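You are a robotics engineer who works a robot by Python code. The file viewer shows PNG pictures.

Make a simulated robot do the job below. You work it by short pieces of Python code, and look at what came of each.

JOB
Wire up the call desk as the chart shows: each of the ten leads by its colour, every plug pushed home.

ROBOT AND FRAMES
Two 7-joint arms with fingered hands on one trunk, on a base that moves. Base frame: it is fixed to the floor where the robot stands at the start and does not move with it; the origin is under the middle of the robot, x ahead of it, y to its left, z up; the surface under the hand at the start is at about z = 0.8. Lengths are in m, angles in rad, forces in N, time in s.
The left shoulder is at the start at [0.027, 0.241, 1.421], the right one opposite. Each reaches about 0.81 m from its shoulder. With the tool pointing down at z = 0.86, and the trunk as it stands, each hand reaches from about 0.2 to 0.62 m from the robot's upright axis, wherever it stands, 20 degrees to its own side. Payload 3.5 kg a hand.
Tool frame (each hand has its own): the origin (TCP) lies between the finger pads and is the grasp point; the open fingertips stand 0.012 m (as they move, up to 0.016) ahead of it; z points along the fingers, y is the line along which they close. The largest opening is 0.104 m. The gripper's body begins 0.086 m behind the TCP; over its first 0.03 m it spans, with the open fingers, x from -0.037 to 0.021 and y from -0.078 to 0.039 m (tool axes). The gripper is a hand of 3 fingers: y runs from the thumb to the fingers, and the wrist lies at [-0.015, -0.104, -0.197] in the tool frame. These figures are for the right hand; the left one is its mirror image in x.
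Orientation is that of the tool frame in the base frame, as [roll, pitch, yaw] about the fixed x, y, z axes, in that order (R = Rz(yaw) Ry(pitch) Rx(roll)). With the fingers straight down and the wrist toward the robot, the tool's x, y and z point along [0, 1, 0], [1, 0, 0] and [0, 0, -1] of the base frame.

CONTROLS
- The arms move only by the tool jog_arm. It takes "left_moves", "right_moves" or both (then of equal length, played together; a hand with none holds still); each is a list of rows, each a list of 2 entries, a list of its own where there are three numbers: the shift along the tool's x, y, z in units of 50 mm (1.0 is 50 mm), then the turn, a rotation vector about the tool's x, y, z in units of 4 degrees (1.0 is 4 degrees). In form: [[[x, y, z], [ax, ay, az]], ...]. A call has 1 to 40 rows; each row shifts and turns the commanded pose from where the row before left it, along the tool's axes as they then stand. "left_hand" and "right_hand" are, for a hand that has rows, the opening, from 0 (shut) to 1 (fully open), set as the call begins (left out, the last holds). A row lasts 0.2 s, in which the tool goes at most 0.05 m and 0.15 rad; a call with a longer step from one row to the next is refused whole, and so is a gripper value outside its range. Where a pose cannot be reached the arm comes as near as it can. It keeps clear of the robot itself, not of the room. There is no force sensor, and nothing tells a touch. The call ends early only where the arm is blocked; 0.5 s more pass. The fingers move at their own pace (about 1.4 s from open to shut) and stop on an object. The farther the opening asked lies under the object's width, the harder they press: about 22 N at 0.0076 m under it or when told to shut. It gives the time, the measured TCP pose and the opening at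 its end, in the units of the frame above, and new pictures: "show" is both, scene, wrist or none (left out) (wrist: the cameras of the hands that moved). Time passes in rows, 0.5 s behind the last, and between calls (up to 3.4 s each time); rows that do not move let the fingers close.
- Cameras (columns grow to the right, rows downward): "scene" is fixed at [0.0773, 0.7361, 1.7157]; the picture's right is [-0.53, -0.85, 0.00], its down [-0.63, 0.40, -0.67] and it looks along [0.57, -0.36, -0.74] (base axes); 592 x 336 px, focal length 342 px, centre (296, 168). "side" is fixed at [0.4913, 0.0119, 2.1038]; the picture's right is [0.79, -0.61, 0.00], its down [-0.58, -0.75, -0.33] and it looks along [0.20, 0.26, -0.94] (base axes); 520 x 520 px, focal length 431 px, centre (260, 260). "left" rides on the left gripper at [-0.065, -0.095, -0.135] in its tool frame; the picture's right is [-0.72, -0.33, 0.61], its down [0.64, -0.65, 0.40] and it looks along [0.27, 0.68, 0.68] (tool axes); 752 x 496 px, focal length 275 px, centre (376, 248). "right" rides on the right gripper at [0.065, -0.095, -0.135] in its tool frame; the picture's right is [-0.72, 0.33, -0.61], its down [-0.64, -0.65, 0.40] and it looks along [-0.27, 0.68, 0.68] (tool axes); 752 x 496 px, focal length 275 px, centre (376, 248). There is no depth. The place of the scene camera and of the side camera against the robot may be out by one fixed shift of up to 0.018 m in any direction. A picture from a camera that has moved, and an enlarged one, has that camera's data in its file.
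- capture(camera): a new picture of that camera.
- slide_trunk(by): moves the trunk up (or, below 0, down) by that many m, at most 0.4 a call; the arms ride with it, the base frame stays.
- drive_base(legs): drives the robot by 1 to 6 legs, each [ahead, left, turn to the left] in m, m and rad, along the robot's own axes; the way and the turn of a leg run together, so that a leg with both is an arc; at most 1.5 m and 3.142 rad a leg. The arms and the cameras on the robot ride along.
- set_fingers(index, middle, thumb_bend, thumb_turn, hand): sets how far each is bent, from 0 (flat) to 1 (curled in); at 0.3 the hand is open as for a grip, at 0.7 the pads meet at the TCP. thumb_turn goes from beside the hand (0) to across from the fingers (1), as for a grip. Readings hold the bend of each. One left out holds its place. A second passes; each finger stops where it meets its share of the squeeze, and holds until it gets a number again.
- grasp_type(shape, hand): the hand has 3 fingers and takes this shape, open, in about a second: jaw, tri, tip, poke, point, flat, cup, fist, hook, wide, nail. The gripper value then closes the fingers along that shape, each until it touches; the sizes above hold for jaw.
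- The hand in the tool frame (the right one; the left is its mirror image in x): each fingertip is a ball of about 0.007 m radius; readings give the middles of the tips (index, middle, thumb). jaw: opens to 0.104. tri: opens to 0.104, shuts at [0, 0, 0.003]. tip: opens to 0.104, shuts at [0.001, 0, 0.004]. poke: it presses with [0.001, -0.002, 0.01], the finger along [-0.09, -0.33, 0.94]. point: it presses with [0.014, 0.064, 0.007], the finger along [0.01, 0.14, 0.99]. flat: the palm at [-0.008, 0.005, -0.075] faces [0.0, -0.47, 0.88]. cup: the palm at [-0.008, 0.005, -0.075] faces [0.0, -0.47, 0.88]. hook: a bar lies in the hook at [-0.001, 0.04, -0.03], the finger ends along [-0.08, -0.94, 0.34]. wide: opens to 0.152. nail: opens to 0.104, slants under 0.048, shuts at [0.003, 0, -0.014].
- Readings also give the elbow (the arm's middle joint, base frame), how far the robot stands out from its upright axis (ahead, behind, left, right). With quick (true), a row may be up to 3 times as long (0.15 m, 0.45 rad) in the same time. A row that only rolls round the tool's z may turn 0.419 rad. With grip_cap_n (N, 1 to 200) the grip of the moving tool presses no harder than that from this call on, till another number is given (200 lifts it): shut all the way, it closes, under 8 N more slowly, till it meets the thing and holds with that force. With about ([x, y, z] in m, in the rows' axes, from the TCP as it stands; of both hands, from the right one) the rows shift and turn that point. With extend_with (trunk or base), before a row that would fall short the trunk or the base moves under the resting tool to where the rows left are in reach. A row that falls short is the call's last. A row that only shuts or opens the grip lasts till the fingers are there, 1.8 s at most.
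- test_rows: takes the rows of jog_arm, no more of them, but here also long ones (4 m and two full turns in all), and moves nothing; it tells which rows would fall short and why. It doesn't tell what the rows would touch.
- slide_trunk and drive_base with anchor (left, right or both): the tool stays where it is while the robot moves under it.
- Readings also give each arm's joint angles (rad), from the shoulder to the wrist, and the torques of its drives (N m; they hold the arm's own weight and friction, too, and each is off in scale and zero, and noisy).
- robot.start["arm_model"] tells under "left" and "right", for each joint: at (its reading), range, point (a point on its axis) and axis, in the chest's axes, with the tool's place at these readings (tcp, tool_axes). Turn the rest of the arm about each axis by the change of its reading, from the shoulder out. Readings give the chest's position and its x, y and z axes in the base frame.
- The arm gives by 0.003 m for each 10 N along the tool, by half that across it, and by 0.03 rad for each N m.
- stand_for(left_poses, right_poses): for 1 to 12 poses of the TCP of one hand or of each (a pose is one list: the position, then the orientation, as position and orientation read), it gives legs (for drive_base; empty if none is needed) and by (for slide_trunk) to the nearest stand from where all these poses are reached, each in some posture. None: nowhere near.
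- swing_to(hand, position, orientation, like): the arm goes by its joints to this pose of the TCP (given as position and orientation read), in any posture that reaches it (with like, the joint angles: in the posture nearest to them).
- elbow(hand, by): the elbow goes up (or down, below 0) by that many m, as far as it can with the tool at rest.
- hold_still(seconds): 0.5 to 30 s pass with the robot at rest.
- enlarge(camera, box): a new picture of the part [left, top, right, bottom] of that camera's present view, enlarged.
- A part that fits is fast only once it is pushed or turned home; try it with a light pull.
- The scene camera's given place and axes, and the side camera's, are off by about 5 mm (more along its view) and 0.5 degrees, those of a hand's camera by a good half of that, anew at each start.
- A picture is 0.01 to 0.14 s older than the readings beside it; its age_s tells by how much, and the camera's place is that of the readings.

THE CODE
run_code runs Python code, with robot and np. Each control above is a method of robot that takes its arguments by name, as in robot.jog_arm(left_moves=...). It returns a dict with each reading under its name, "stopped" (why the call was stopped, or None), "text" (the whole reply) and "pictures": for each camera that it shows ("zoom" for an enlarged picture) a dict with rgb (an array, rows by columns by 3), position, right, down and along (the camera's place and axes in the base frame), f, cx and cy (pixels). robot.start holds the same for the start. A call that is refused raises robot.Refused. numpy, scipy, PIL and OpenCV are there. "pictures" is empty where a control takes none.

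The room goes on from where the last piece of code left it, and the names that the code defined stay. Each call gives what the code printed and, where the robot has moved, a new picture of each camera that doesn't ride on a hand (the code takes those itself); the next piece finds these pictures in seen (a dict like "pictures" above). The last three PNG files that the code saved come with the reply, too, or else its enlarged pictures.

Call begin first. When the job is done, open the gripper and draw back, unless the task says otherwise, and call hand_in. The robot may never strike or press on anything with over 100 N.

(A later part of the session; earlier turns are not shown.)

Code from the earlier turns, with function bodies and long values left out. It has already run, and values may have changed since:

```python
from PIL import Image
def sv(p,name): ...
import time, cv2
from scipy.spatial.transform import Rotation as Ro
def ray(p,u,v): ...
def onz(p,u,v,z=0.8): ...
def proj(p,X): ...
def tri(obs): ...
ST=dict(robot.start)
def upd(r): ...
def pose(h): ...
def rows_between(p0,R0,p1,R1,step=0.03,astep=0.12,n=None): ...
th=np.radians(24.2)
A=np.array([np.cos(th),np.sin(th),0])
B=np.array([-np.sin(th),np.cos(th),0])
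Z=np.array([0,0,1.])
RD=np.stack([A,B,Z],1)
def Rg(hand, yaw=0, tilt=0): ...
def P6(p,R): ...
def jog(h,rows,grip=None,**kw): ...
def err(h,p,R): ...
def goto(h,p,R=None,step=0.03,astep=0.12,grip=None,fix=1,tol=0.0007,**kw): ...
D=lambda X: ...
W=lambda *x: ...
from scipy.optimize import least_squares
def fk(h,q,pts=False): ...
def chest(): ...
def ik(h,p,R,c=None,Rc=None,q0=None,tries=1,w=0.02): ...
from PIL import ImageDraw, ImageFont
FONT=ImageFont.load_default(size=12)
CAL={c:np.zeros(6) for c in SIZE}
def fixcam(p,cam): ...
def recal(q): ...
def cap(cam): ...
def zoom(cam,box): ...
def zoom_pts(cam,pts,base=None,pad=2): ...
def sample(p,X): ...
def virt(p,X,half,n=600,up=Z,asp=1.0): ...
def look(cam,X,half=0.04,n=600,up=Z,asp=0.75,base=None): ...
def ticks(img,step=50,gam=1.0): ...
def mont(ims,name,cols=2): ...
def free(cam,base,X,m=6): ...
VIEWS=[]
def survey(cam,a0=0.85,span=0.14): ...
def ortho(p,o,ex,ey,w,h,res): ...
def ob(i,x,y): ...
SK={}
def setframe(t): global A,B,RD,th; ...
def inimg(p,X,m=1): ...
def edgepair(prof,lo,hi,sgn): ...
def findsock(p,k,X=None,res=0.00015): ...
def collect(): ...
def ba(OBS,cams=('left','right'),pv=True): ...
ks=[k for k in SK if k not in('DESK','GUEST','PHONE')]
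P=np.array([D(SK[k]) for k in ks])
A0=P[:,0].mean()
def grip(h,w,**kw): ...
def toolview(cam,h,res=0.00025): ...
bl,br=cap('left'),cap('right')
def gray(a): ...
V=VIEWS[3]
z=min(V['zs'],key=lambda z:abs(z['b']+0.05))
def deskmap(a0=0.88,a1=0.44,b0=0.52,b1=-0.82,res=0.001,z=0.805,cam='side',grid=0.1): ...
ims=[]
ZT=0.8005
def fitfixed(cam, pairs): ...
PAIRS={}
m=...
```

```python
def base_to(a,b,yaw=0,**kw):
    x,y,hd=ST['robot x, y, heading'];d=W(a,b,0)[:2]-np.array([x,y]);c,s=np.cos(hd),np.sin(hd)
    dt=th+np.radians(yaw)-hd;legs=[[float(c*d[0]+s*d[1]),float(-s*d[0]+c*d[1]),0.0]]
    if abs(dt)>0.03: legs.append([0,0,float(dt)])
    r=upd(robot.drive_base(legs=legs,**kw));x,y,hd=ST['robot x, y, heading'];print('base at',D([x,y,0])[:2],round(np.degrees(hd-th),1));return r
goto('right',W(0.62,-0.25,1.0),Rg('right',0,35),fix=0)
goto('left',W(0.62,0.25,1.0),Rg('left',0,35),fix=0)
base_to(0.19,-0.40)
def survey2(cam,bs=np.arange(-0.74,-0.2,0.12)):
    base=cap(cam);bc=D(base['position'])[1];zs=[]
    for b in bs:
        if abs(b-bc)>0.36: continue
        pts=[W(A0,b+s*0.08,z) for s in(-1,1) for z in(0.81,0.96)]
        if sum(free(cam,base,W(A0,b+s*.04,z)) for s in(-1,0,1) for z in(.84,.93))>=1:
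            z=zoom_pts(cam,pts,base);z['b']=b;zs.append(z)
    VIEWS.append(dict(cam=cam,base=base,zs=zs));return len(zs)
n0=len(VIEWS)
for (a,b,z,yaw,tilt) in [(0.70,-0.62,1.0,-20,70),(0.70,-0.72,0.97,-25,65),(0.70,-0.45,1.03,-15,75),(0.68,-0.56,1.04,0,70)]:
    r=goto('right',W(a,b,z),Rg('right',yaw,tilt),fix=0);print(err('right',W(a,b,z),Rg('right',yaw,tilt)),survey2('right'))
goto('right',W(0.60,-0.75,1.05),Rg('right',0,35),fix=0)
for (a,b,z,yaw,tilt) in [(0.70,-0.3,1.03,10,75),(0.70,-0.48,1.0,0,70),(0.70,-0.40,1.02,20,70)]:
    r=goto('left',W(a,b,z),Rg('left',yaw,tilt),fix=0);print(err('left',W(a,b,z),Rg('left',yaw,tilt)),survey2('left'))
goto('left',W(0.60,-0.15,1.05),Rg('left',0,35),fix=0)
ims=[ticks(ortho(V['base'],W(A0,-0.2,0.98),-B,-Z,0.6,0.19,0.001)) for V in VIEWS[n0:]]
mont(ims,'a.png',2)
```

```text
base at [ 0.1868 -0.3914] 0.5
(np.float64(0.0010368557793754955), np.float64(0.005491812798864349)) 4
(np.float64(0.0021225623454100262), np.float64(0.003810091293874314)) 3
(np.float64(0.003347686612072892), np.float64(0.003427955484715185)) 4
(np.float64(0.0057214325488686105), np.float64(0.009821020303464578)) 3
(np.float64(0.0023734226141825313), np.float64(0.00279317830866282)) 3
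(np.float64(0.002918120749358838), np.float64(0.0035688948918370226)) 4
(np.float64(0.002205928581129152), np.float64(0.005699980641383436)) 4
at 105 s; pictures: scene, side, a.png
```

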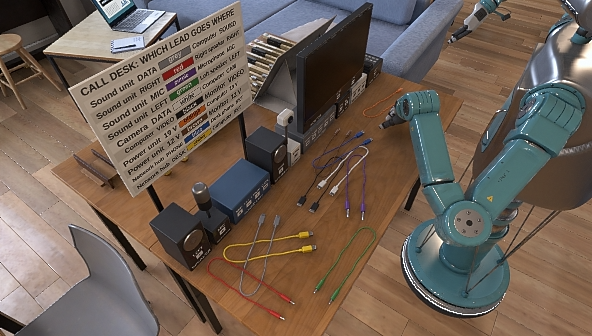

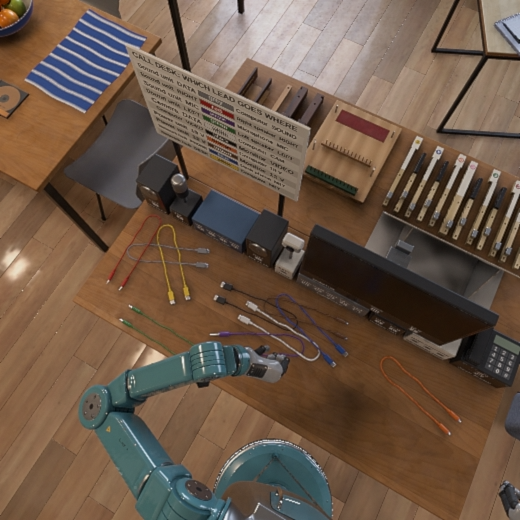

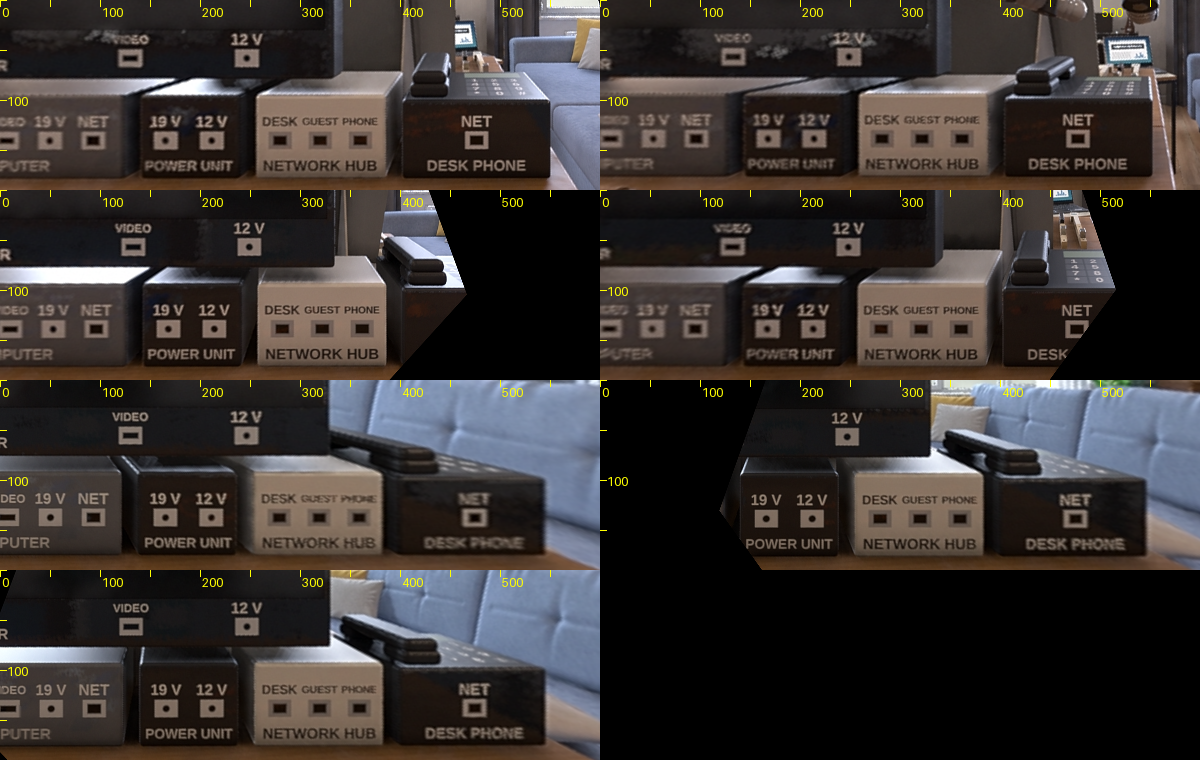

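```python
SK1=dict(SK)
for k,(u,v) in dict(mVIDEO=(131,57),m12=(247,57),DESK=(281,139),GUEST=(321,139),PHONE=(360,139),pNET=(476,139)).items(): SK[k]=W(A0,-0.2-u/1000,0.98-v/1000)
OBS=collect();O2=[o for o in OBS if o['i']>=n0]
for k in SK:
    oo=[o for o in O2 if o['k']==k and abs(o['w']-.0233)<.0012 and abs(o['h']-.0175)<.001]
    if len(oo)>=2:
        X,res=tri([(o['p'],*o['uv']) for o in oo]);print(k,D(X),D(X-SK1[k])*1e3 if k in SK1 else '',(res*1e3).round(2),[o['i'] for o in oo])
```

```text
VIDEO [ 0.8595 -0.207   0.8397] [ 3.6837  2.1875 -0.8   ] [0.64 0.94 0.45] [16, 18, 20]
c19 [ 0.8594 -0.2505  0.8398] [ 3.6351  1.6432 -0.7581] [0.62 0.89 0.46] [16, 18, 20]
NET [ 0.8581 -0.294   0.8403] [ 2.2985  1.1078 -0.2043] [0.97 0.71 0.96 0.27] [16, 17, 18, 20]
P19 [ 0.8571 -0.3665  0.8405] [ 1.3574  0.7899 -0.0711] [1.8  1.4  0.15 1.22 0.25 0.36] [14, 16, 17, 18, 19, 20]
P12 [ 0.8571 -0.4125  0.8405] [ 1.7184  0.514  -0.2112] [1.74 1.45 0.19 1.16 0.24 0.45] [14, 16, 17, 18, 19, 20]
DESK [ 0.8572 -0.4808  0.8405] [ 4.7934 -2.8095 -4.0431] [1.72 0.3  1.44 0.32 1.04 0.24 0.54] [14, 15, 16, 17, 18, 19, 20]
GUEST [ 0.8572 -0.5209  0.8405] [ 5.0404 -3.7132 -4.5369] [1.66 0.3  1.45 0.37 0.99 0.24 0.62] [14, 15, 16, 17, 18, 19, 20]
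PHONE [ 0.8572 -0.561   0.8405] [ 5.5589 -5.1268 -4.6454] [1.6  0.31 1.42 0.43 0.95 0.23 0.69] [14, 15, 16, 17, 18, 19, 20]
mVIDEO [ 0.8569 -0.3313  0.9228]  [1.82 1.36 0.22 1.39 0.28] [14, 16, 17, 18, 20]
m12 [ 0.8571 -0.4477  0.9229]  [1.74 0.32 1.43 0.33 1.16 0.21 0.42] [14, 15, 16, 17, 18, 19, 20]
pNET [ 0.8579 -0.6772  0.8401]  [1.21 0.49 0.32 0.73] [14, 15, 19, 20]
at 105 s; pictures: none, as the robot has not moved
```

```python
def viewerr(O):
    for i in sorted({o['i'] for o in O}):
        oo=[o for o in O if o['i']==i and abs(o['w']-.0233)<.0012 and abs(o['h']-.0175)<.001]
        e=[]
        for o in oo:
            c,d=ray(recal(o['p']),*o['uv']);X=SK[o['k']];e.append(D(c+d*((X-c)@A)/(d@A)-X)[1:]*1e3)
        print(i,VIEWS[i]['cam'],D(VIEWS[i]['base']['position']),' '.join('%s(%.1f,%.1f)'%(o['k'],*x) for o,x in zip(oo,e)))
        pp=np.array([z['p0'] for z in VIEWS[i]['zs']]+[VIEWS[i]['base']['p0']]);print('    spread',np.ptp(pp,axis=0)*1e3,[z['age_s'] for z in VIEWS[i]['zs']])
good=[o for o in OBS if abs(o['w']-.0233)<.0012 and abs(o['h']-.0175)<.001]
for k in('DESK','GUEST','PHONE','mVIDEO','m12','pNET'): SK[k]=tri([(o['p'],*o['uv']) for o in good if o['k']==k])[0]
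viewerr([o for o in good if o['i']>=n0 or o['i'] in(1,5,11)])
```

```text
1 right [ 0.5262 -0.298   0.9518] cam(-0.5,-0.1) SOUND(-0.6,-0.1) CAM(-0.7,-0.1) VIDEO(-0.8,-0.1) c19(-0.9,-0.1) NET(-1.0,-0.1) P19(-1.2,-0.0) P12(-1.2,-0.0)
    spread [0. 0. 0.] [0.045, 0.045, 0.045, 0.045]
5 right [ 0.531  -0.3795  0.9605] cam(0.6,0.2) SOUND(0.7,0.1) CAM(0.7,0.1) VIDEO(0.7,0.1) c19(0.7,0.0) NET(0.7,0.0) P19(0.7,-0.0) P12(0.7,-0.1) DESK(-0.1,-0.5) GUEST(-0.1,-0.5) PHONE(-0.1,-0.5)
    spread [0. 0. 0.] [0.026, 0.026, 0.026, 0.026, 0.026]
11 left [0.547  0.0243 0.9661] suDATA(-0.0,0.8) Rspk(-0.0,0.7) cam(-0.0,0.7) SOUND(0.0,0.6) CAM(0.0,0.6) VIDEO(0.1,0.6) c19(0.1,0.6) NET(0.1,0.5) P19(0.2,0.5) mVIDEO(-0.8,0.1)
    spread [0. 0. 0.] [0.018, 0.018, 0.018, 0.018]
14 right [ 0.5249 -0.6577  0.9813] P19(1.4,-1.1) P12(0.9,-1.0) DESK(1.4,-1.5) GUEST(1.2,-1.4) PHONE(1.1,-1.4) mVIDEO(1.7,-1.4) m12(1.6,-1.3) pNET(0.5,-1.2)
    spread [0. 0. 0.] [0.028, 0.028, 0.028, 0.028]
15 right [ 0.5207 -0.7441  0.9635] DESK(-0.3,0.3) GUEST(-0.3,0.3) PHONE(-0.3,0.3) m12(-0.3,0.2) pNET(-0.4,0.4)
    spread [0. 0. 0.] [0.019, 0.019, 0.019]
16 right [ 0.5333 -0.5073  0.9982] VIDEO(-1.2,0.3) c19(-1.2,0.4) NET(-1.3,0.4) P19(-1.3,0.5) P12(-1.5,0.6) DESK(-1.4,0.1) GUEST(-1.4,0.1) PHONE(-1.4,0.2) mVIDEO(-1.5,-0.1) m12(-1.4,-0.1)
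    spread [0. 0. 0.] [0.044, 0.044, 0.044, 0.044]
17 right [ 0.5316 -0.6527  1.0235] NET(-0.4,0.6) P19(-0.3,0.5) P12(-0.7,0.5) DESK(0.2,-0.3) GUEST(0.2,-0.3) PHONE(0.2,-0.4) mVIDEO(-0.5,-0.1) m12(0.0,-0.3)
    spread [0. 0. 0.] [0.015, 0.015, 0.015]
18 left [ 0.5406 -0.2317  1.0036] VIDEO(1.7,2.1) c19(1.7,2.1) NET(1.7,2.0) P19(1.8,2.0) P12(1.9,2.0) DESK(0.4,1.2) GUEST(0.4,1.2) PHONE(0.4,1.2) mVIDEO(0.9,1.4) m12(0.3,1.2)
    spread [0. 0. 0.] [0.014, 0.014, 0.014]
19 left [ 0.5535 -0.3819  0.9846] P19(0.9,0.8) P12(0.9,0.8) DESK(0.3,0.1) GUEST(0.3,0.1) PHONE(0.3,0.1) m12(0.2,0.1) pNET(-0.4,0.1)
    spread [0. 0. 0.] [0.021, 0.021, 0.021, 0.021]
20 left [ 0.5312 -0.3603  1.0048] VIDEO(0.9,0.7) c19(0.9,0.8) NET(0.9,0.8) P19(1.0,1.0) P12(1.1,1.1) DESK(0.5,0.5) GUEST(0.6,0.6) PHONE(0.7,0.6) mVIDEO(0.4,0.2) m12(0.4,0.2) pNET(0.5,0.8)
    spread [0. 0. 0.] [0.041, 0.041, 0.041, 0.041]
at 105 s; pictures: none, as the robot has not moved
```

```python
def ba2(O,cams=('left','right')):
    ks=list(SK);vs=sorted({o['i'] for o in O})
    x0=np.r_[np.concatenate([CAL[c] for c in cams]),np.concatenate([SK[k] for k in ks]),np.zeros(6*len(vs))]
    n1=6*len(cams);n2=n1+3*len(ks)
    dl=np.array([[(o['uv'][0]-o['p']['cx'])/o['p']['f'],(o['uv'][1]-o['p']['cy'])/o['p']['f'],1] for o in O]);dl/=np.linalg.norm(dl,axis=1)[:,None]
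    R0=np.array([o['p']['R0'] for o in O]);p0=np.array([o['p']['p0'] for o in O]);ci=np.array([cams.index(o['p']['cam']) for o in O]);ki=np.array([ks.index(o['k']) for o in O]);vi=np.array([vs.index(o['i']) for o in O])
    low=np.array([k not in('mVIDEO','m12') for k in ks])
    def f(x,raw=False):
        c=x[:n1].reshape(-1,6)[ci]+x[n2:].reshape(-1,6)[vi];XX=x[n1:n2].reshape(-1,3);X=XX[ki]
        L=np.einsum('nji,nj->ni',R0,X-p0)-c[:,:3];L=Ro.from_rotvec(-c[:,3:]).apply(L);e=np.cross(L,dl)
        if raw: return np.linalg.norm(e,axis=1)
        P=D(XX);m=np.polyfit(P[low,1],P[low,0],1)
        return np.r_[e.ravel()/0.0001,(x[:n1].reshape(-1,6)/np.array([.004]*3+[.008]*3)).ravel(),(x[n2:].reshape(-1,6)/np.array([.0005]*3+[.0015]*3)).ravel(),(P[low,0]-np.polyval(m,P[low,1]))/0.0002,(P[low,2]-P[low,2].mean())/0.0001]
    o=least_squares(f,x0,x_scale=0.001);x=o.x
    for j,c in enumerate(cams): CAL[c]=x[6*j:6*j+6]
    for j,k in enumerate(ks): SK[k]=x[n1+3*j:n1+3*j+3]
    e=f(x,True);print('res mm',np.median(e)*1e3,e.max()*1e3);print(CAL['left']*1e3,CAL['right']*1e3);print('per view rms',x[n2:].reshape(-1,6).std(0)*1e3)
    print('sd',np.sqrt(np.diag(np.linalg.pinv(o.jac.T@o.jac)))[:18]*1e3)
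ba2(good)
ks=[k for k in SK if k not in('mVIDEO','m12')]
P=np.array([D(SK[k]) for k in ks]);m=np.polyfit(P[:,1],P[:,0],1);setframe(th-np.arctan(m[0]));A0=np.mean([D(SK[k])[0] for k in ks]);print(np.degrees(th),A0)
for k in SK: print(k,D(SK[k]))
for cz,ca in((1.22,0.226),(1.33,0.21)):
  for (a,b) in [(0.72,-0.2),(0.72,0.0),(0.58,-0.2),(0.58,0.0)]:
    out={}
    for sg in(1,-1):
        q=np.array([0.754,1.051,-0.836,2.187,1.121,-0.85,-0.806])
        for yaw in range(0,181,30):
            q,e,m=ik('right',W(a,b,0.81),Rg('right',sg*yaw,30),W(ca,0,cz),RD@Ro.from_euler('y',0.11 if cz<1.3 else .06).as_matrix(),q0=q)
            out[sg*yaw]='%d:%s'%(sg*yaw,'%.1f'%m if e<0.02 else 'X')
    print(cz,a,b,' '.join(out[k] for k in sorted(out)))
```

```text
res mm 0.016209291698645007 0.06066607224514241
[ 0.5811  0.2713  0.6436 -1.206   0.1102  1.8152] [-1.8435 -2.3859 -2.9454 -1.2054  0.2495  1.5653]
per view rms [0.223  0.3856 0.4296 0.745  0.508  0.8156]
sd [0.9307 0.5682 0.5014 0.9566 1.2135 0.8941 0.9343 0.5545 0.521  0.9064 1.2469 0.8711 0.649  0.6861 0.9535 0.6085 0.5808 0.9537]
22.830965579550384 0.8553438432005696
Lspk [0.8554 0.4217 0.841 ]
mic [0.8553 0.3283 0.841 ]
suMIC [0.8553 0.2504 0.8411]
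suLEFT [0.8553 0.2086 0.8411]
suRIGHT [0.8553 0.1666 0.8411]
suDATA [0.8553 0.1248 0.841 ]
Rspk [0.8554 0.0393 0.841 ]
cam [ 0.8554 -0.0492  0.841 ]
SOUND [ 0.8553 -0.1243  0.841 ]
CAM [ 0.8554 -0.1673  0.841 ]
VIDEO [ 0.8553 -0.2103  0.841 ]
c19 [ 0.8554 -0.2532  0.841 ]
NET [ 0.8554 -0.2963  0.841 ]
P19 [ 0.8554 -0.3684  0.841 ]
P12 [ 0.8554 -0.4143  0.841 ]
DESK [ 0.8553 -0.4824  0.841 ]
GUEST [ 0.8553 -0.5224  0.8411]
PHONE [ 0.8553 -0.5624  0.8411]
mVIDEO [ 0.8555 -0.3333  0.9231]
m12 [ 0.8553 -0.4494  0.9232]
pNET [ 0.8554 -0.6786  0.841 ]
1.22 0.72 -0.2 -180:X -150:0.2 -120:0.3 -90:0.5 -60:0.8 -30:0.8 0:1.0 30:0.8 60:0.2 90:X 120:X 150:X 180:X
1.22 0.72 0.0 -180:X -150:X -120:X -90:0.2 -60:0.5 -30:0.7 0:0.8 30:0.7 60:0.3 90:X 120:X 150:X 180:X
1.22 0.58 -0.2 -180:X -150:0.0 -120:0.2 -90:0.5 -60:0.3 -30:0.3 0:0.4 30:0.7 60:0.6 90:0.2 120:X 150:X 180:X
1.22 0.58 0.0 -180:X -150:0.0 -120:X -90:0.2 -60:0.4 -30:0.5 0:0.5 30:0.7 60:0.8 90:0.5 120:X 150:X 180:X
1.33 0.72 -0.2 -180:X -150:X -120:0.2 -90:0.6 -60:0.8 -30:0.9 0:0.9 30:X 60:X 90:X 120:X 150:X 180:X
1.33 0.72 0.0 -180:X -150:X -120:X -90:X -60:0.3 -30:0.5 0:0.6 30:X 60:X 90:X 120:X 150:X 180:X
1.33 0.58 -0.2 -180:0.1 -150:0.2 -120:0.4 -90:0.6 -60:0.7 -30:0.7 0:0.9 30:0.7 60:0.3 90:X 120:X 150:X 180:X
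1.33 0.58 0.0 -180:X -150:X -120:X -90:0.2 -60:0.4 -30:0.6 0:0.8 30:0.8 60:0.6 90:X 120:X 150:X 180:X
at 105 s; pictures: none, as the robot has not moved
```

```python
for cam in('side','scene'): 
    pr=[];base=cap(cam)
ZT=0.801
def topview(cam,c,half=0.05,res=0.0002,z=None,base=None,grid=0.01,gam=0.8):
    c=np.array(c,float)
    if z is not None: c[2]=z
    pts=[c+A*i*half+B*j*half for i in(-1,1) for j in(-1,1)]
    p=zoom_pts(cam,pts,base);a=ortho(p,c+A*half+B*half,-B,-A,2*half,2*half,res)
    im=Image.fromarray((255*(a/255.)**gam).astype(np.uint8));d=ImageDraw.Draw(im);ca,cb,_=D(c);n=im.size[0]
    for b in np.arange(np.ceil((cb-half)/grid),(cb+half)/grid)*grid:
        u=(cb+half-b)/res
        if round(b/grid)%2==0: d.text((u-14,n-14),'%.2f'%b,fill='cyan',font=FONT)
        for a_ in np.arange(np.ceil((ca-half)/grid),(ca+half)/grid)*grid:
            v=(ca+half-a_)/res;d.ellipse([u-1,v-1,u+1,v+1],fill='cyan')
    for a_ in np.arange(np.ceil((ca-half)/grid),(ca+half)/grid)*grid:
        if round(a_/grid)%2==0: d.text((1,(ca+half-a_)/res-6),'%.2f'%a_,fill='cyan',font=FONT)
    return im
goto('right',W(0.62,-0.68,0.98),Rg('right',-30,35),fix=0)
im0=topview('side',W(0.705,-0.66,0.806))
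goto('right',W(0.725,-0.66,0.87),Rg('right',-105,30),fix=1)
goto('left',W(0.70,-0.43,0.93),Rg('left',-15,40),fix=0)
X=W(0.72,-0.668,0.806)
mont([im0,topview('right',X,0.04,0.00016),look('left',X,0.05,500,asp=1),look('right',X,0.05,500,asp=1)],'a.png')
print(ST['right_joint angles'])
```

```text
[0.73, 0.398, -0.763, 1.644, -0.126, -1.775, 0.644]
at 112 s; pictures: scene, side, a.png
```

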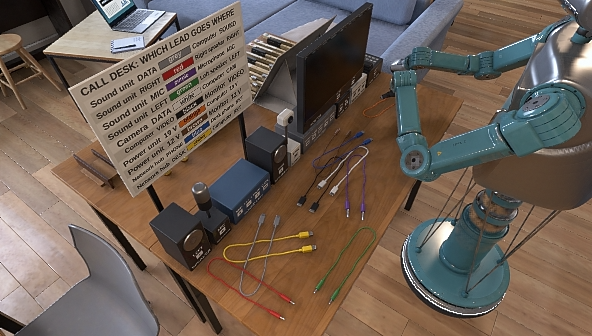

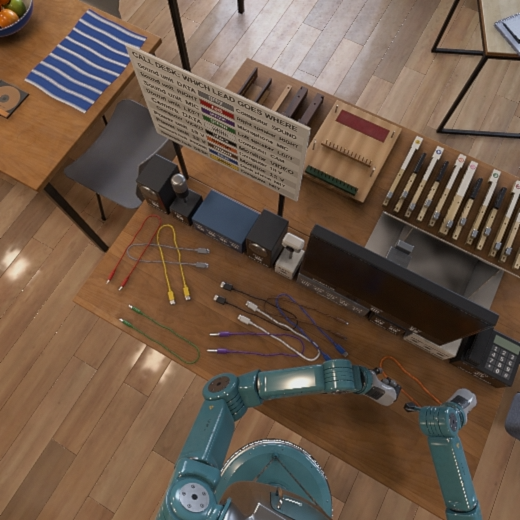

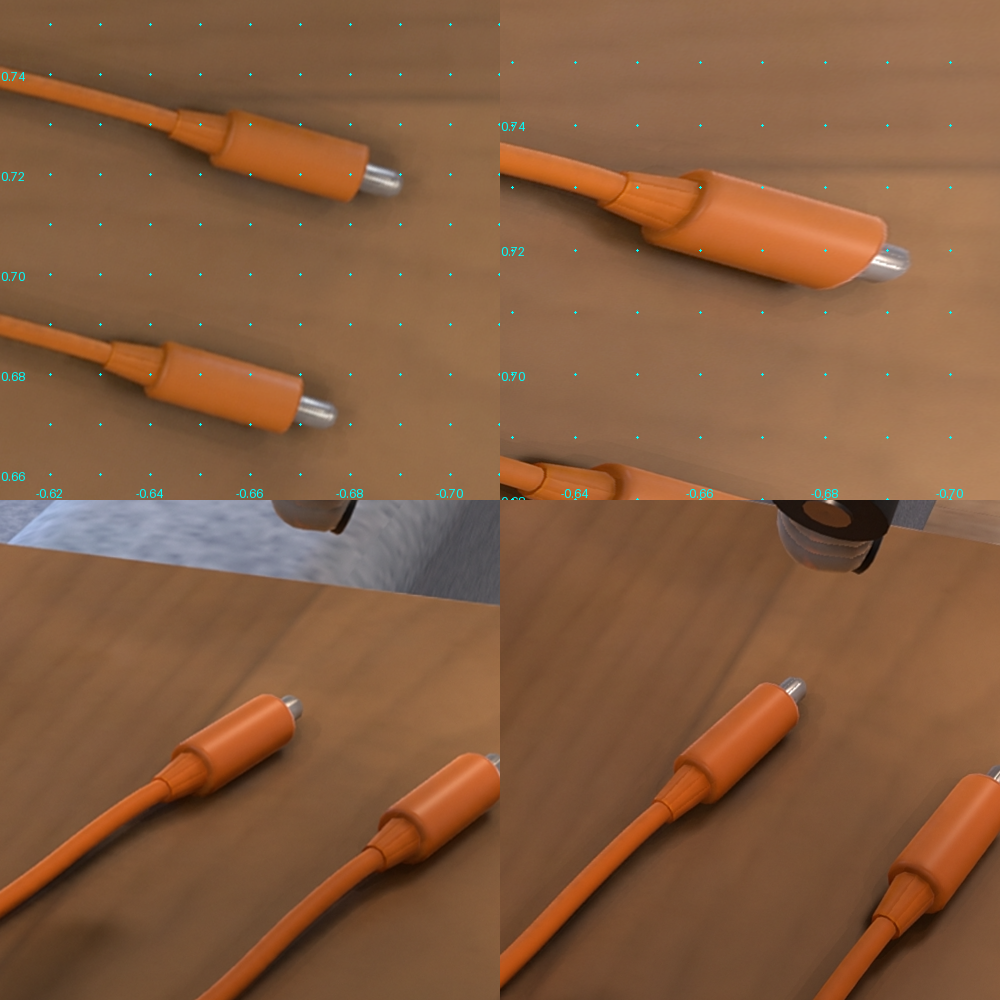

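```python
KIND={'barrel':dict(t='c',L=.028,W=.011,H=.011,l=.0095,w=.0055,h=.0055)}
def ring(t,x,w,h,r=0.0008):
    if t=='c':
        a=np.linspace(0,2*np.pi,32,endpoint=False);return np.stack([np.full(32,x),w/2*np.cos(a),h/2*np.sin(a)],1)
    o=[]
    for k,(sy,sz) in enumerate([(1,1),(-1,1),(-1,-1),(1,-1)]):
        for a in np.linspace(0,np.pi/2,3)+k*np.pi/2: o.append([x,sy*(w/2-r)+r*np.cos(a),sz*(h/2-r)+r*np.sin(a)])
    return np.array(o)
def parts(K):
    t,L,Wd,H,l,w,h=[K[q] for q in('t','L','W','H','l','w','h')];e=0.001;c=K.get('c',0.0008)
    body=np.vstack([ring(t,0,Wd-2*e,H-2*e,.0003),ring(t,-.3*e,Wd-.6*e,H-.6*e,.0008),ring(t,-e,Wd,H,e),ring(t,-L+e,Wd,H,e),ring(t,-L+.3*e,Wd-.6*e,H-.6*e,.0008),ring(t,-L,Wd-2*e,H-2*e,.0003)])
    pin=np.vstack([ring(t,0,w,h,.0002),ring(t,l-2*c,w,h,.0002),ring(t,l,w-2*c,h-2*c,.0002)])
    boot=np.vstack([ring('c',-L,.0075,.0075),ring('c',-L-.010,.005,.005),ring('c',-L-.014,.005,.005)])
    return [body,pin,boot]
def hull(p,X):
    uv=proj(p,X).astype(np.float32);i=cv2.convexHull(uv,returnPoints=False)[:,0];return i,uv[i]
def fingers(h):
    p,R=pose(h);T=np.array(ST[h+'_fingertips']);o=[]
    for t,d,n in((T[0],np.array([0,.72,-.69]),.016),(T[2],np.array([0,-.55,-.83]),.02)):
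        for s in np.linspace(0,n,5): o.append(t+d*s)
        for s in np.linspace(0,.03,5): o.append(t+d*n+np.array([0,np.sign(d[1])*.33,-.94])*s)
    return p+np.array(o)@R.T
def silh(p,K,c,R,occ=None,ds=0.0007,pinw=1.0):
    ps=parts(K);Hs=[hull(p,c+q@R.T) for q in ps];cl=R.T@(p['position']-c);S=[];N=[];Wt=[]
    for j in(0,1):
        i,uv=Hs[j];cen=uv.mean(0);acc=0
        for k in range(len(i)):
            a,b=ps[j][i[k]],ps[j][i[(k+1)%len(i)]];e=uv[(k+1)%len(i)]-uv[k];le=np.linalg.norm(e)
            if le<1e-6: continue
            n=np.array([e[1],-e[0]])/le
            if n@(uv[k]-cen)<0: n=-n
            ln=le*np.linalg.norm(cl)/p['f']
            while acc<ln:
                s=acc/ln;acc+=ds;x=a+(b-a)*s;u=tuple(map(float,uv[k]+e*s));ins=lambda m: cv2.pointPolygonTest(Hs[m][1],u,True)>-0.0004*p['f']/np.linalg.norm(cl)
                if j==1 and ins(0) and (cl[0]<0 or x[0]<.001): continue
                if j==0 and ((cl[0]>-.02 and ins(1)) or (cl[0]<.0 and ins(2))): continue
                S.append(x);N.append(n);Wt.append(pinw if j else 1)
            acc-=ln
    S,N,Wt=np.array(S),np.array(N),np.array(Wt);X=c+S@R.T;ok=np.array([inimg(p,x,3) for x in X])
    if occ is not None and len(occ):
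        d=X-p['position'];Ld=np.linalg.norm(d,axis=1);d/=Ld[:,None];v=occ-p['position'];t=d@v.T;dist=np.sqrt(np.maximum(0,(v**2).sum(1)[None]-t**2))
        ok&=~((dist<0.0092)&(t<Ld[:,None]+0.002)).any(1)
    return S[ok],N[ok],Wt[ok]
def grads(p,sig):
    a=np.sqrt(np.asarray(p['rgb'],np.float32)/255);a=cv2.GaussianBlur(a,(0,0),max(0.8,sig));m=a.mean(2,keepdims=True);a=np.concatenate([m,(a-m)*3],2)
    return cv2.Sobel(a,cv2.CV_32F,1,0)/8*max(.8,sig),cv2.Sobel(a,cv2.CV_32F,0,1)/8*max(.8,sig)
def resp(G,uv,N):
    m=(uv-0.5).astype(np.float32);gx=cv2.remap(G[0],m[...,0],m[...,1],cv2.INTER_LINEAR);gy=cv2.remap(G[1],m[...,0],m[...,1],cv2.INTER_LINEAR)
    gn=np.linalg.norm(gx*N[...,0:1]+gy*N[...,1:2],axis=-1);gt=np.linalg.norm(-gx*N[...,1:2]+gy*N[...,0:1],axis=-1)
    return np.sqrt(np.clip(gn-0.7*gt,0,0.06))
def fitplug(K,c,R,views,sd,occ=None,iters=(1.0,0.6,0.35,0.2,0.12),n=700,seed=0):
    # sd: prior sigma, plug axes: shift xyz (m), turn xyz (rad), about the body's middle
    rng=np.random.default_rng(seed);sd=np.array(sd,float);mid=np.array([-K['L']/2,0,0]);c0,R0=c.copy(),R.copy();mu=np.zeros(6);C=np.diag(sd**2+1e-14)
    def ap(x):
        Rr=R0@Ro.from_rotvec(x[...,3:]).as_matrix();return c0+R0@mid+x[...,:3]@R0.T-Rr@mid,Rr
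    for sg in iters:
        c,R=ap(mu);SS=[silh(p,K,c,R,occ) for p in views];GG=[grads(p,sg*1e-3*p['f']/np.linalg.norm(c-p['position'])) for p in views]
        for rep in range(3):
            x=rng.multivariate_normal(mu,C,n);x[0]=mu;cs,Rs=ap(x);sc=-0.25*((x/(sd+1e-9))**2*(sd>0)).sum(1)*0.3
            for p,(S,N,Wt),G in zip(views,SS,GG):
                if len(S): sc+=resp(G,proj(p,cs[:,None]+np.einsum('nij,mj->nmi',Rs,S)),N[None])@Wt
            el=x[np.argsort(-sc)[:n//12]];mu=el.mean(0);C=np.cov(el.T)*1.6+np.diag((sd*0.02)**2+1e-14)
    c,R=ap(mu);return c,R
def draw(q,K,c,R,col=(0,255,0),im=None):
    im=im or Image.fromarray((255*(np.asarray(q['rgb'])/255.)**0.75).astype(np.uint8));d=ImageDraw.Draw(im)
    S,N,_=silh(q,K,c,R,ds=0.0008)
    for u,v in proj(q,c+S@R.T): d.rectangle([u-1,v-1,u,v],fill=col)
    return im
def Rp(yaw):
    return RD@Ro.from_euler('z',yaw,degrees=True).as_matrix()
def ypr(R):
    y,p_,r_=Ro.from_matrix(RD.T@R).as_euler('ZYX',degrees=True);return np.round([y,-p_,r_],1)
K=KIND['barrel'];c=W(0.7205,-0.683,ZT+.0055);R=Rp(-104)
t0=time.time();vs=[look(h,c-R[:,0]*.01,0.035,500,asp=.8) for h in('right','left','side')]
c1,R1=fitplug(K,c,R,vs[:1],[.002,.002,0,0,0,.07]);print(D(c1),ypr(R1),time.time()-t0)
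c2,R2=fitplug(K,c,R,vs[:2],[.002,.002,.001,0,0,.07]);print(D(c2),ypr(R2))
mont([draw(v,K,c1,R1) for v in vs]+[draw(vs[1],K,c2,R2)],'a.png')
```

```text
[ 0.7194 -0.6825  0.8065] [-105.    0.   -0.] 7.047764301300049
[ 0.7195 -0.6821  0.8067] [-105.   -0.   -0.]
at 112 s; pictures: a.png
```

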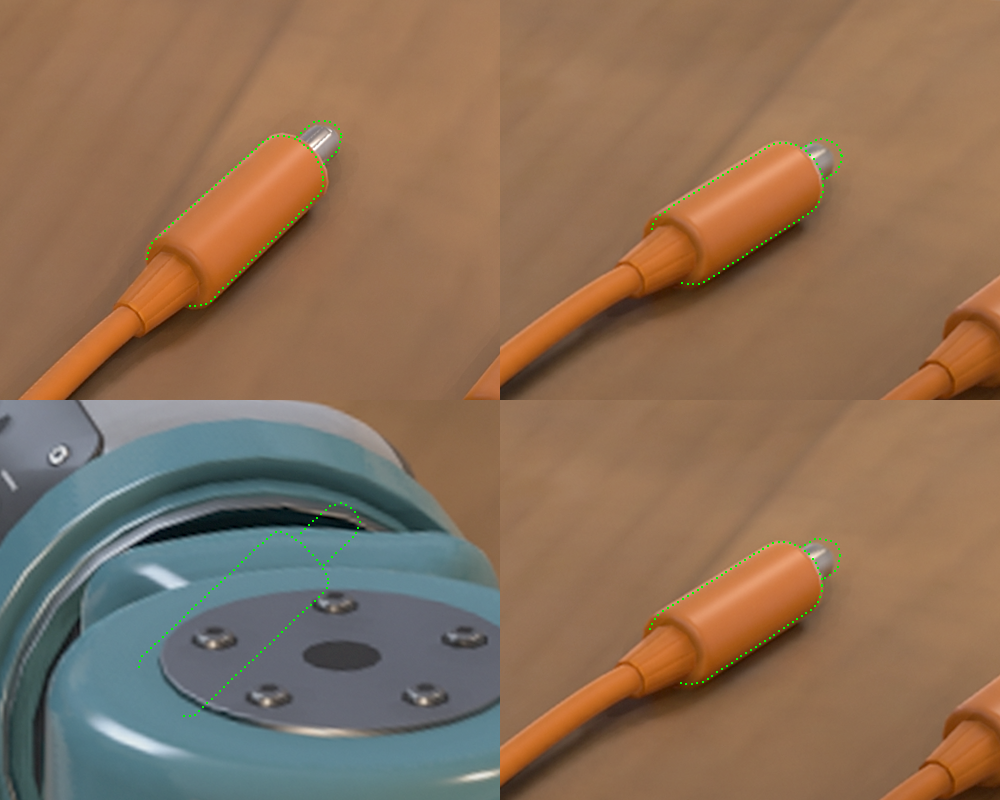

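```python
KIND['barrel']['l']=0.0082
TM=np.array([0,0,0.0033])
def grasp_pose(h,c,R,back=0.017,tilt=30,zb=0.0078):
    Rh=Rg(h,ypr(R)[0],tilt);g=c-R[:,0]*back;g[2]=ZT+zb;return g-Rh@TM,Rh
def both_views(X,half=0.035,n=600,cams=('right','left'),asp=.75): return [look(h,X,half,n,asp=asp) for h in cams]
p,Rh=grasp_pose('right',c2,R2)
goto('right',p+Z*0.02,Rh,grip=0.025/0.104)
goto('right',p+Z*0.004,Rh,step=0.008,fix=0);print(D(pose('right')[0]-p)*1e3)
goto('right',p,Rh,step=0.004,fix=0);print(D(pose('right')[0]-p)*1e3,ST['right_fingertips'],ST['right_gripper_width'])
vs=both_views(p,0.035);mont([draw(v,K,c2,R2) for v in vs],'a.png')
```

```text
[-0.5644 -0.3673  5.5421]
[ 0.6338 -0.8717  0.0421] [[0.0002, 0.0195, 0.0043], [-0.0084, -0.004, -0.0471], [0.0001, -0.0213, 0.0031]] 0.0235
at 115 s; pictures: scene, side, a.png
```

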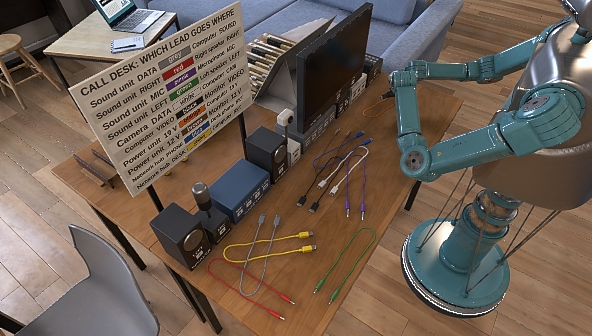

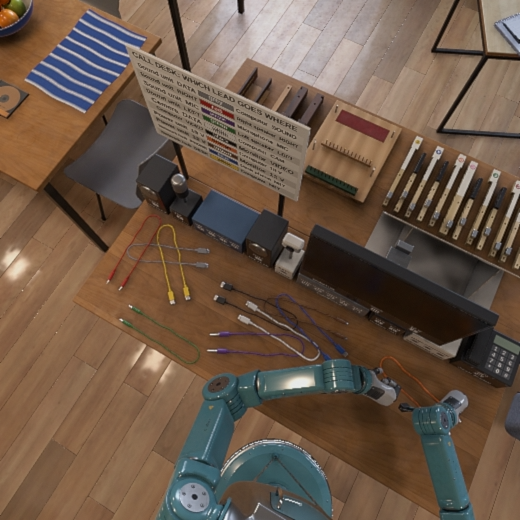

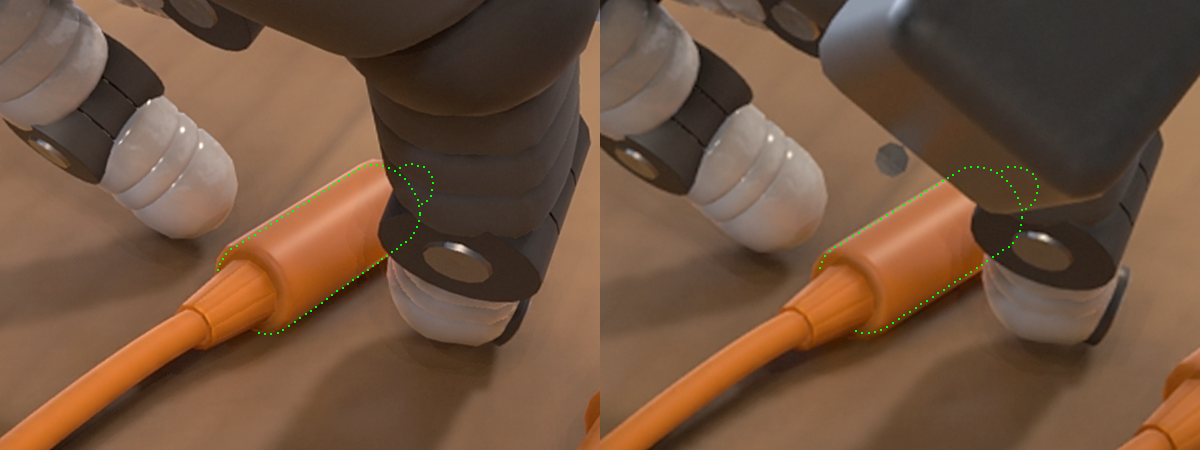

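```python
def rel(h,d,w=None,about=None,step=0.01,astep=0.08,n=None,**kw):
    p0,R0=pose(h);d=np.array(d,float);R1=R0;p1=p0+d
    if w is not None:
        Q=Ro.from_rotvec(w).as_matrix();R1=Q@R0
        if about is not None: p1=about+Q@(p0-about)+d
    return jog(h,rows_between(p0,R0,p1,R1,step,astep,n),**kw)
def stat(h): print(h,'desk',D(pose(h)[0]),'w',ST[h+'_gripper_width'],'tips',(np.array(ST[h+'_fingertips'])[[0,2]]*1e3).round(1).tolist())
rel('right',-Z*0.001);stat('right')
grip('right',0,grip_cap_n=6);stat('right')
v1=look('right',p,0.035)
grip('right',0,grip_cap_n=22);stat('right')
v2=look('right',p,0.035)
rel('right',Z*0.04,step=0.008);stat('right')
mont([v1,v2]+both_views(pose('right')[0]),'a.png')
```

```text
right desk [ 0.7253 -0.665   0.8115] w 0.0255 tips [[0.6, 18.9, 4.0], [0.2, -20.3, 2.1]]
right desk [ 0.7265 -0.6639  0.812 ] w 0.0005 tips [[-0.3, 11.0, 5.9], [-0.7, -12.6, 4.1]]
right desk [ 0.7261 -0.6641  0.812 ] w 0.0015 tips [[1.7, 8.0, 4.7], [-0.8, -9.7, 2.5]]
right desk [ 0.7243 -0.665   0.8513] w 0.0002 tips [[4.5, -10.8, -1.1], [-6.2, 3.1, -2.8]]
at 119 s; pictures: scene, side, a.png
```

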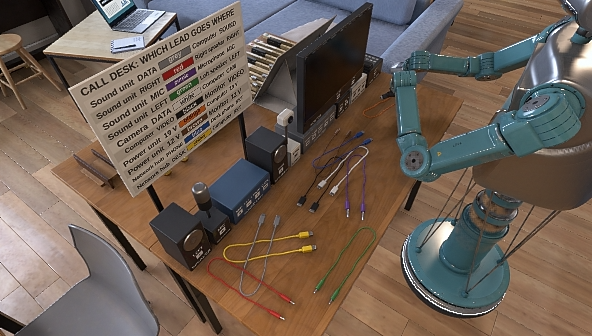

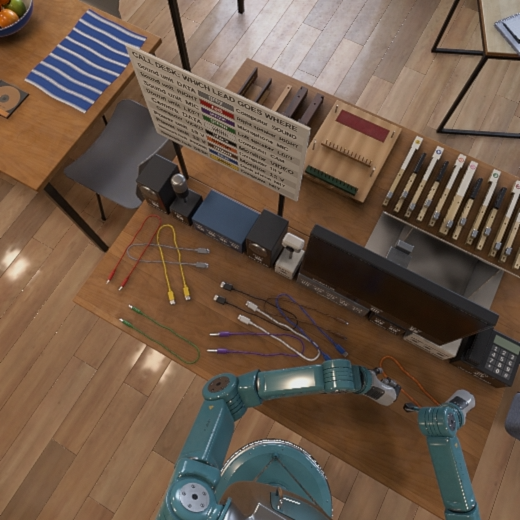

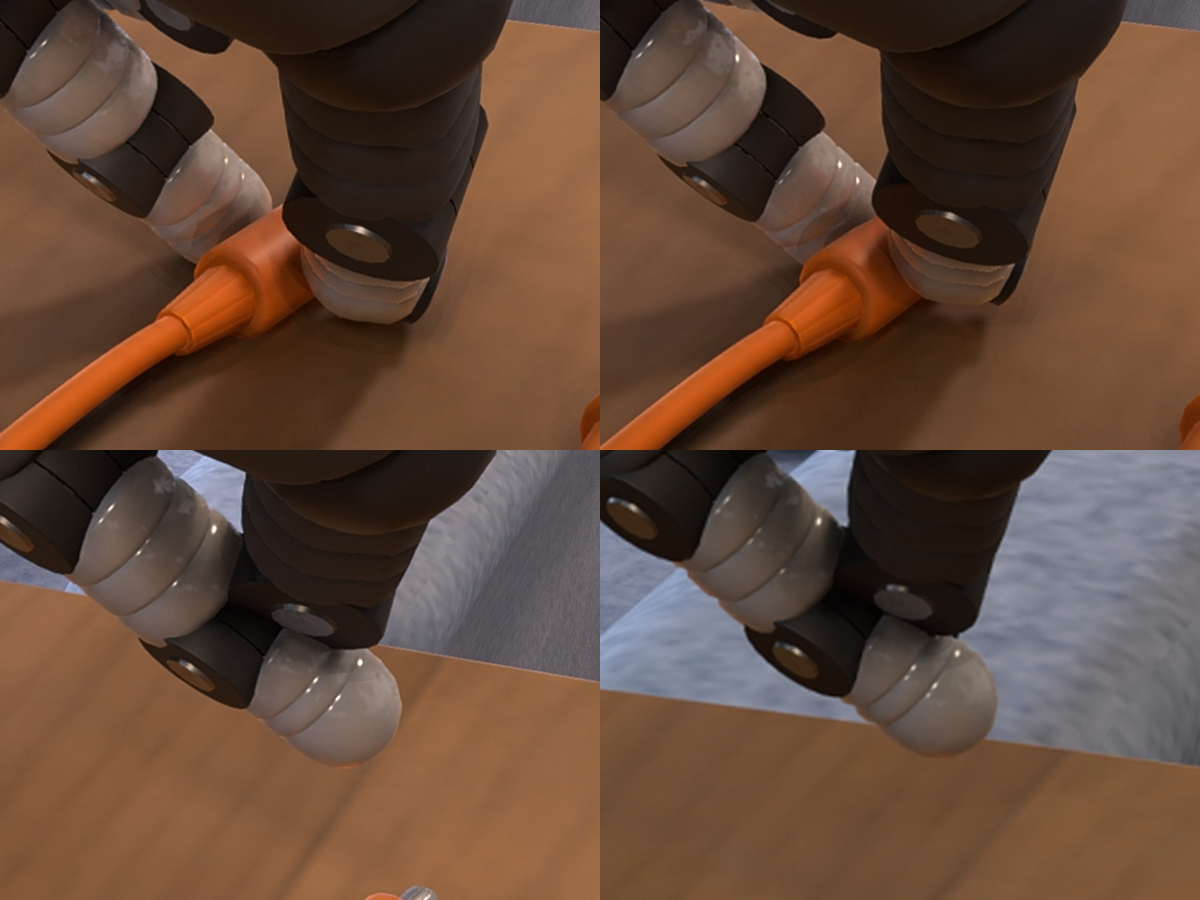

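```python
grip('right',0.03,grip_cap_n=5)
rel('right',Z*0.025)
upd(robot.grasp_type(shape='nail',hand='right'));grip('right',0.024);stat('right')
v=look('right',c2-R2[:,0]*.01,0.04,600)
c3,R3=fitplug(K,c2,R2,[v],[.003,.003,0,0,0,.1]);print(D(c3),ypr(R3))
mont([draw(v,K,c3,R3),topview('right',c2,0.05,0.0002,z=ZT+.0055)],'a.png')
```

```text
right desk [ 0.7257 -0.6627  0.8766] w 0.0232 tips [[1.9, 19.0, -12.8], [2.4, -20.2, -15.2]]
[ 0.7162 -0.6787  0.8067] [-103.8   -0.    -0. ]
at 124 s; pictures: scene, side, a.png
```

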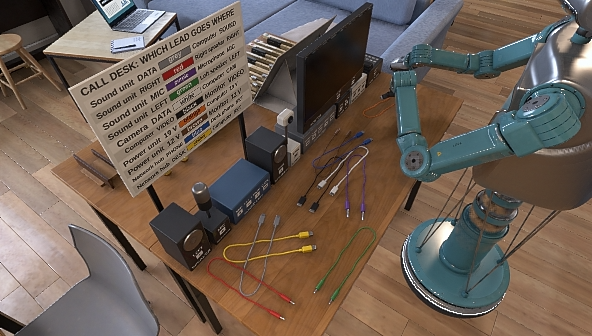

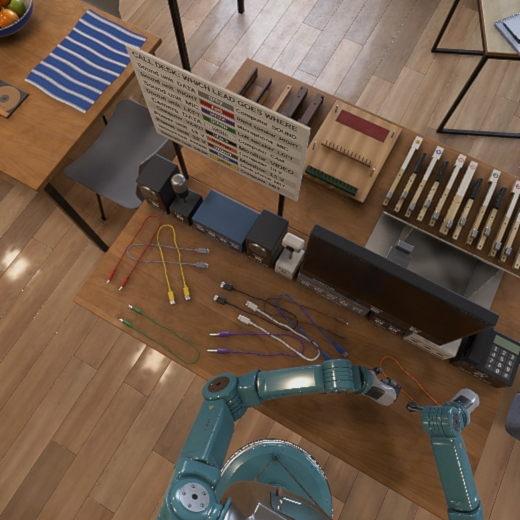

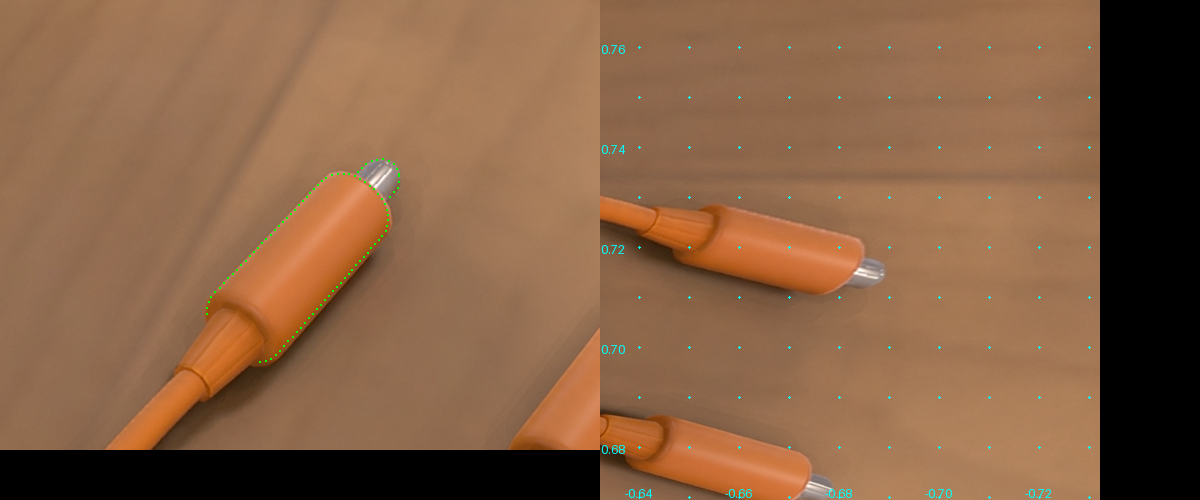

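```python
upd(robot.grasp_type(shape='tip',hand='right'));grip('right',0.024,grip_cap_n=6)
p,Rh=grasp_pose('right',c3,R3,back=0.016,zb=0.0065)
goto('right',p+Z*0.02,Rh)
goto('right',p,Rh,step=0.006,fix=0);stat('right');print(D(p))
grip('right',0,grip_cap_n=6);stat('right')
v1=look('right',p,0.035)
rel('right',Z*0.04,step=0.008);stat('right')
v2=look('right',pose('right')[0],0.035)
mont([v1,v2],'a.png')
```

```text
right desk [ 0.7198 -0.6624  0.8105] w 0.024 tips [[-0.5, 18.3, 4.4], [-0.6, -20.7, 3.1]]
[ 0.7204 -0.6616  0.8104]
right desk [ 0.7216 -0.6627  0.813 ] w 0.0087 tips [[0.0, 15.7, 4.7], [-0.9, -13.7, 2.6]]
right desk [ 0.72   -0.6667  0.8479] w 0.0013 tips [[1.0, 10.0, 5.5], [0.3, -10.6, 2.6]]
at 133 s; pictures: scene, side, a.png
```

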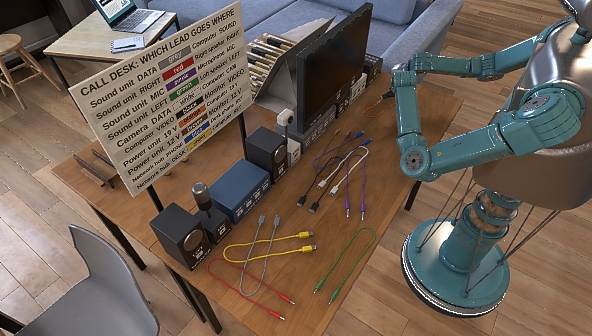

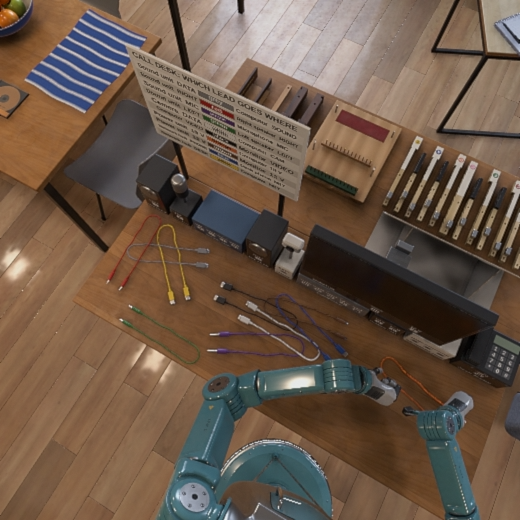

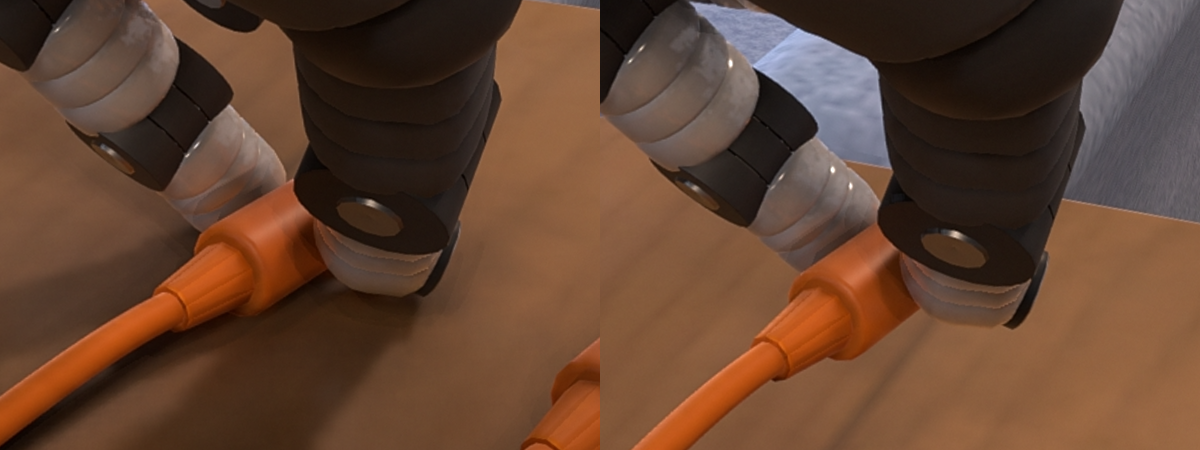

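```python
goto('left',W(0.70,-0.30,0.95),Rg('left',-15,40),fix=0)
goto('right',W(0.70,-0.60,0.88),Rg('right',0,30),step=0.02,astep=0.1,fix=0);stat('right')
goto('left',W(0.745,-0.47,0.935),Rg('left',-35,35),fix=0)
X=pose('right')[0];vs=both_views(X,0.04)+[look('side',X,0.04),look('scene',X,0.04)]
mont(vs,'a.png');sv(cap('left'),'b.png')
```

```text
right desk [ 0.7014 -0.5958  0.8813] w 0.0013 tips [[1.0, 10.0, 5.5], [0.8, -10.0, 3.1]]
at 141 s; pictures: scene, side, a.png, b.png
```

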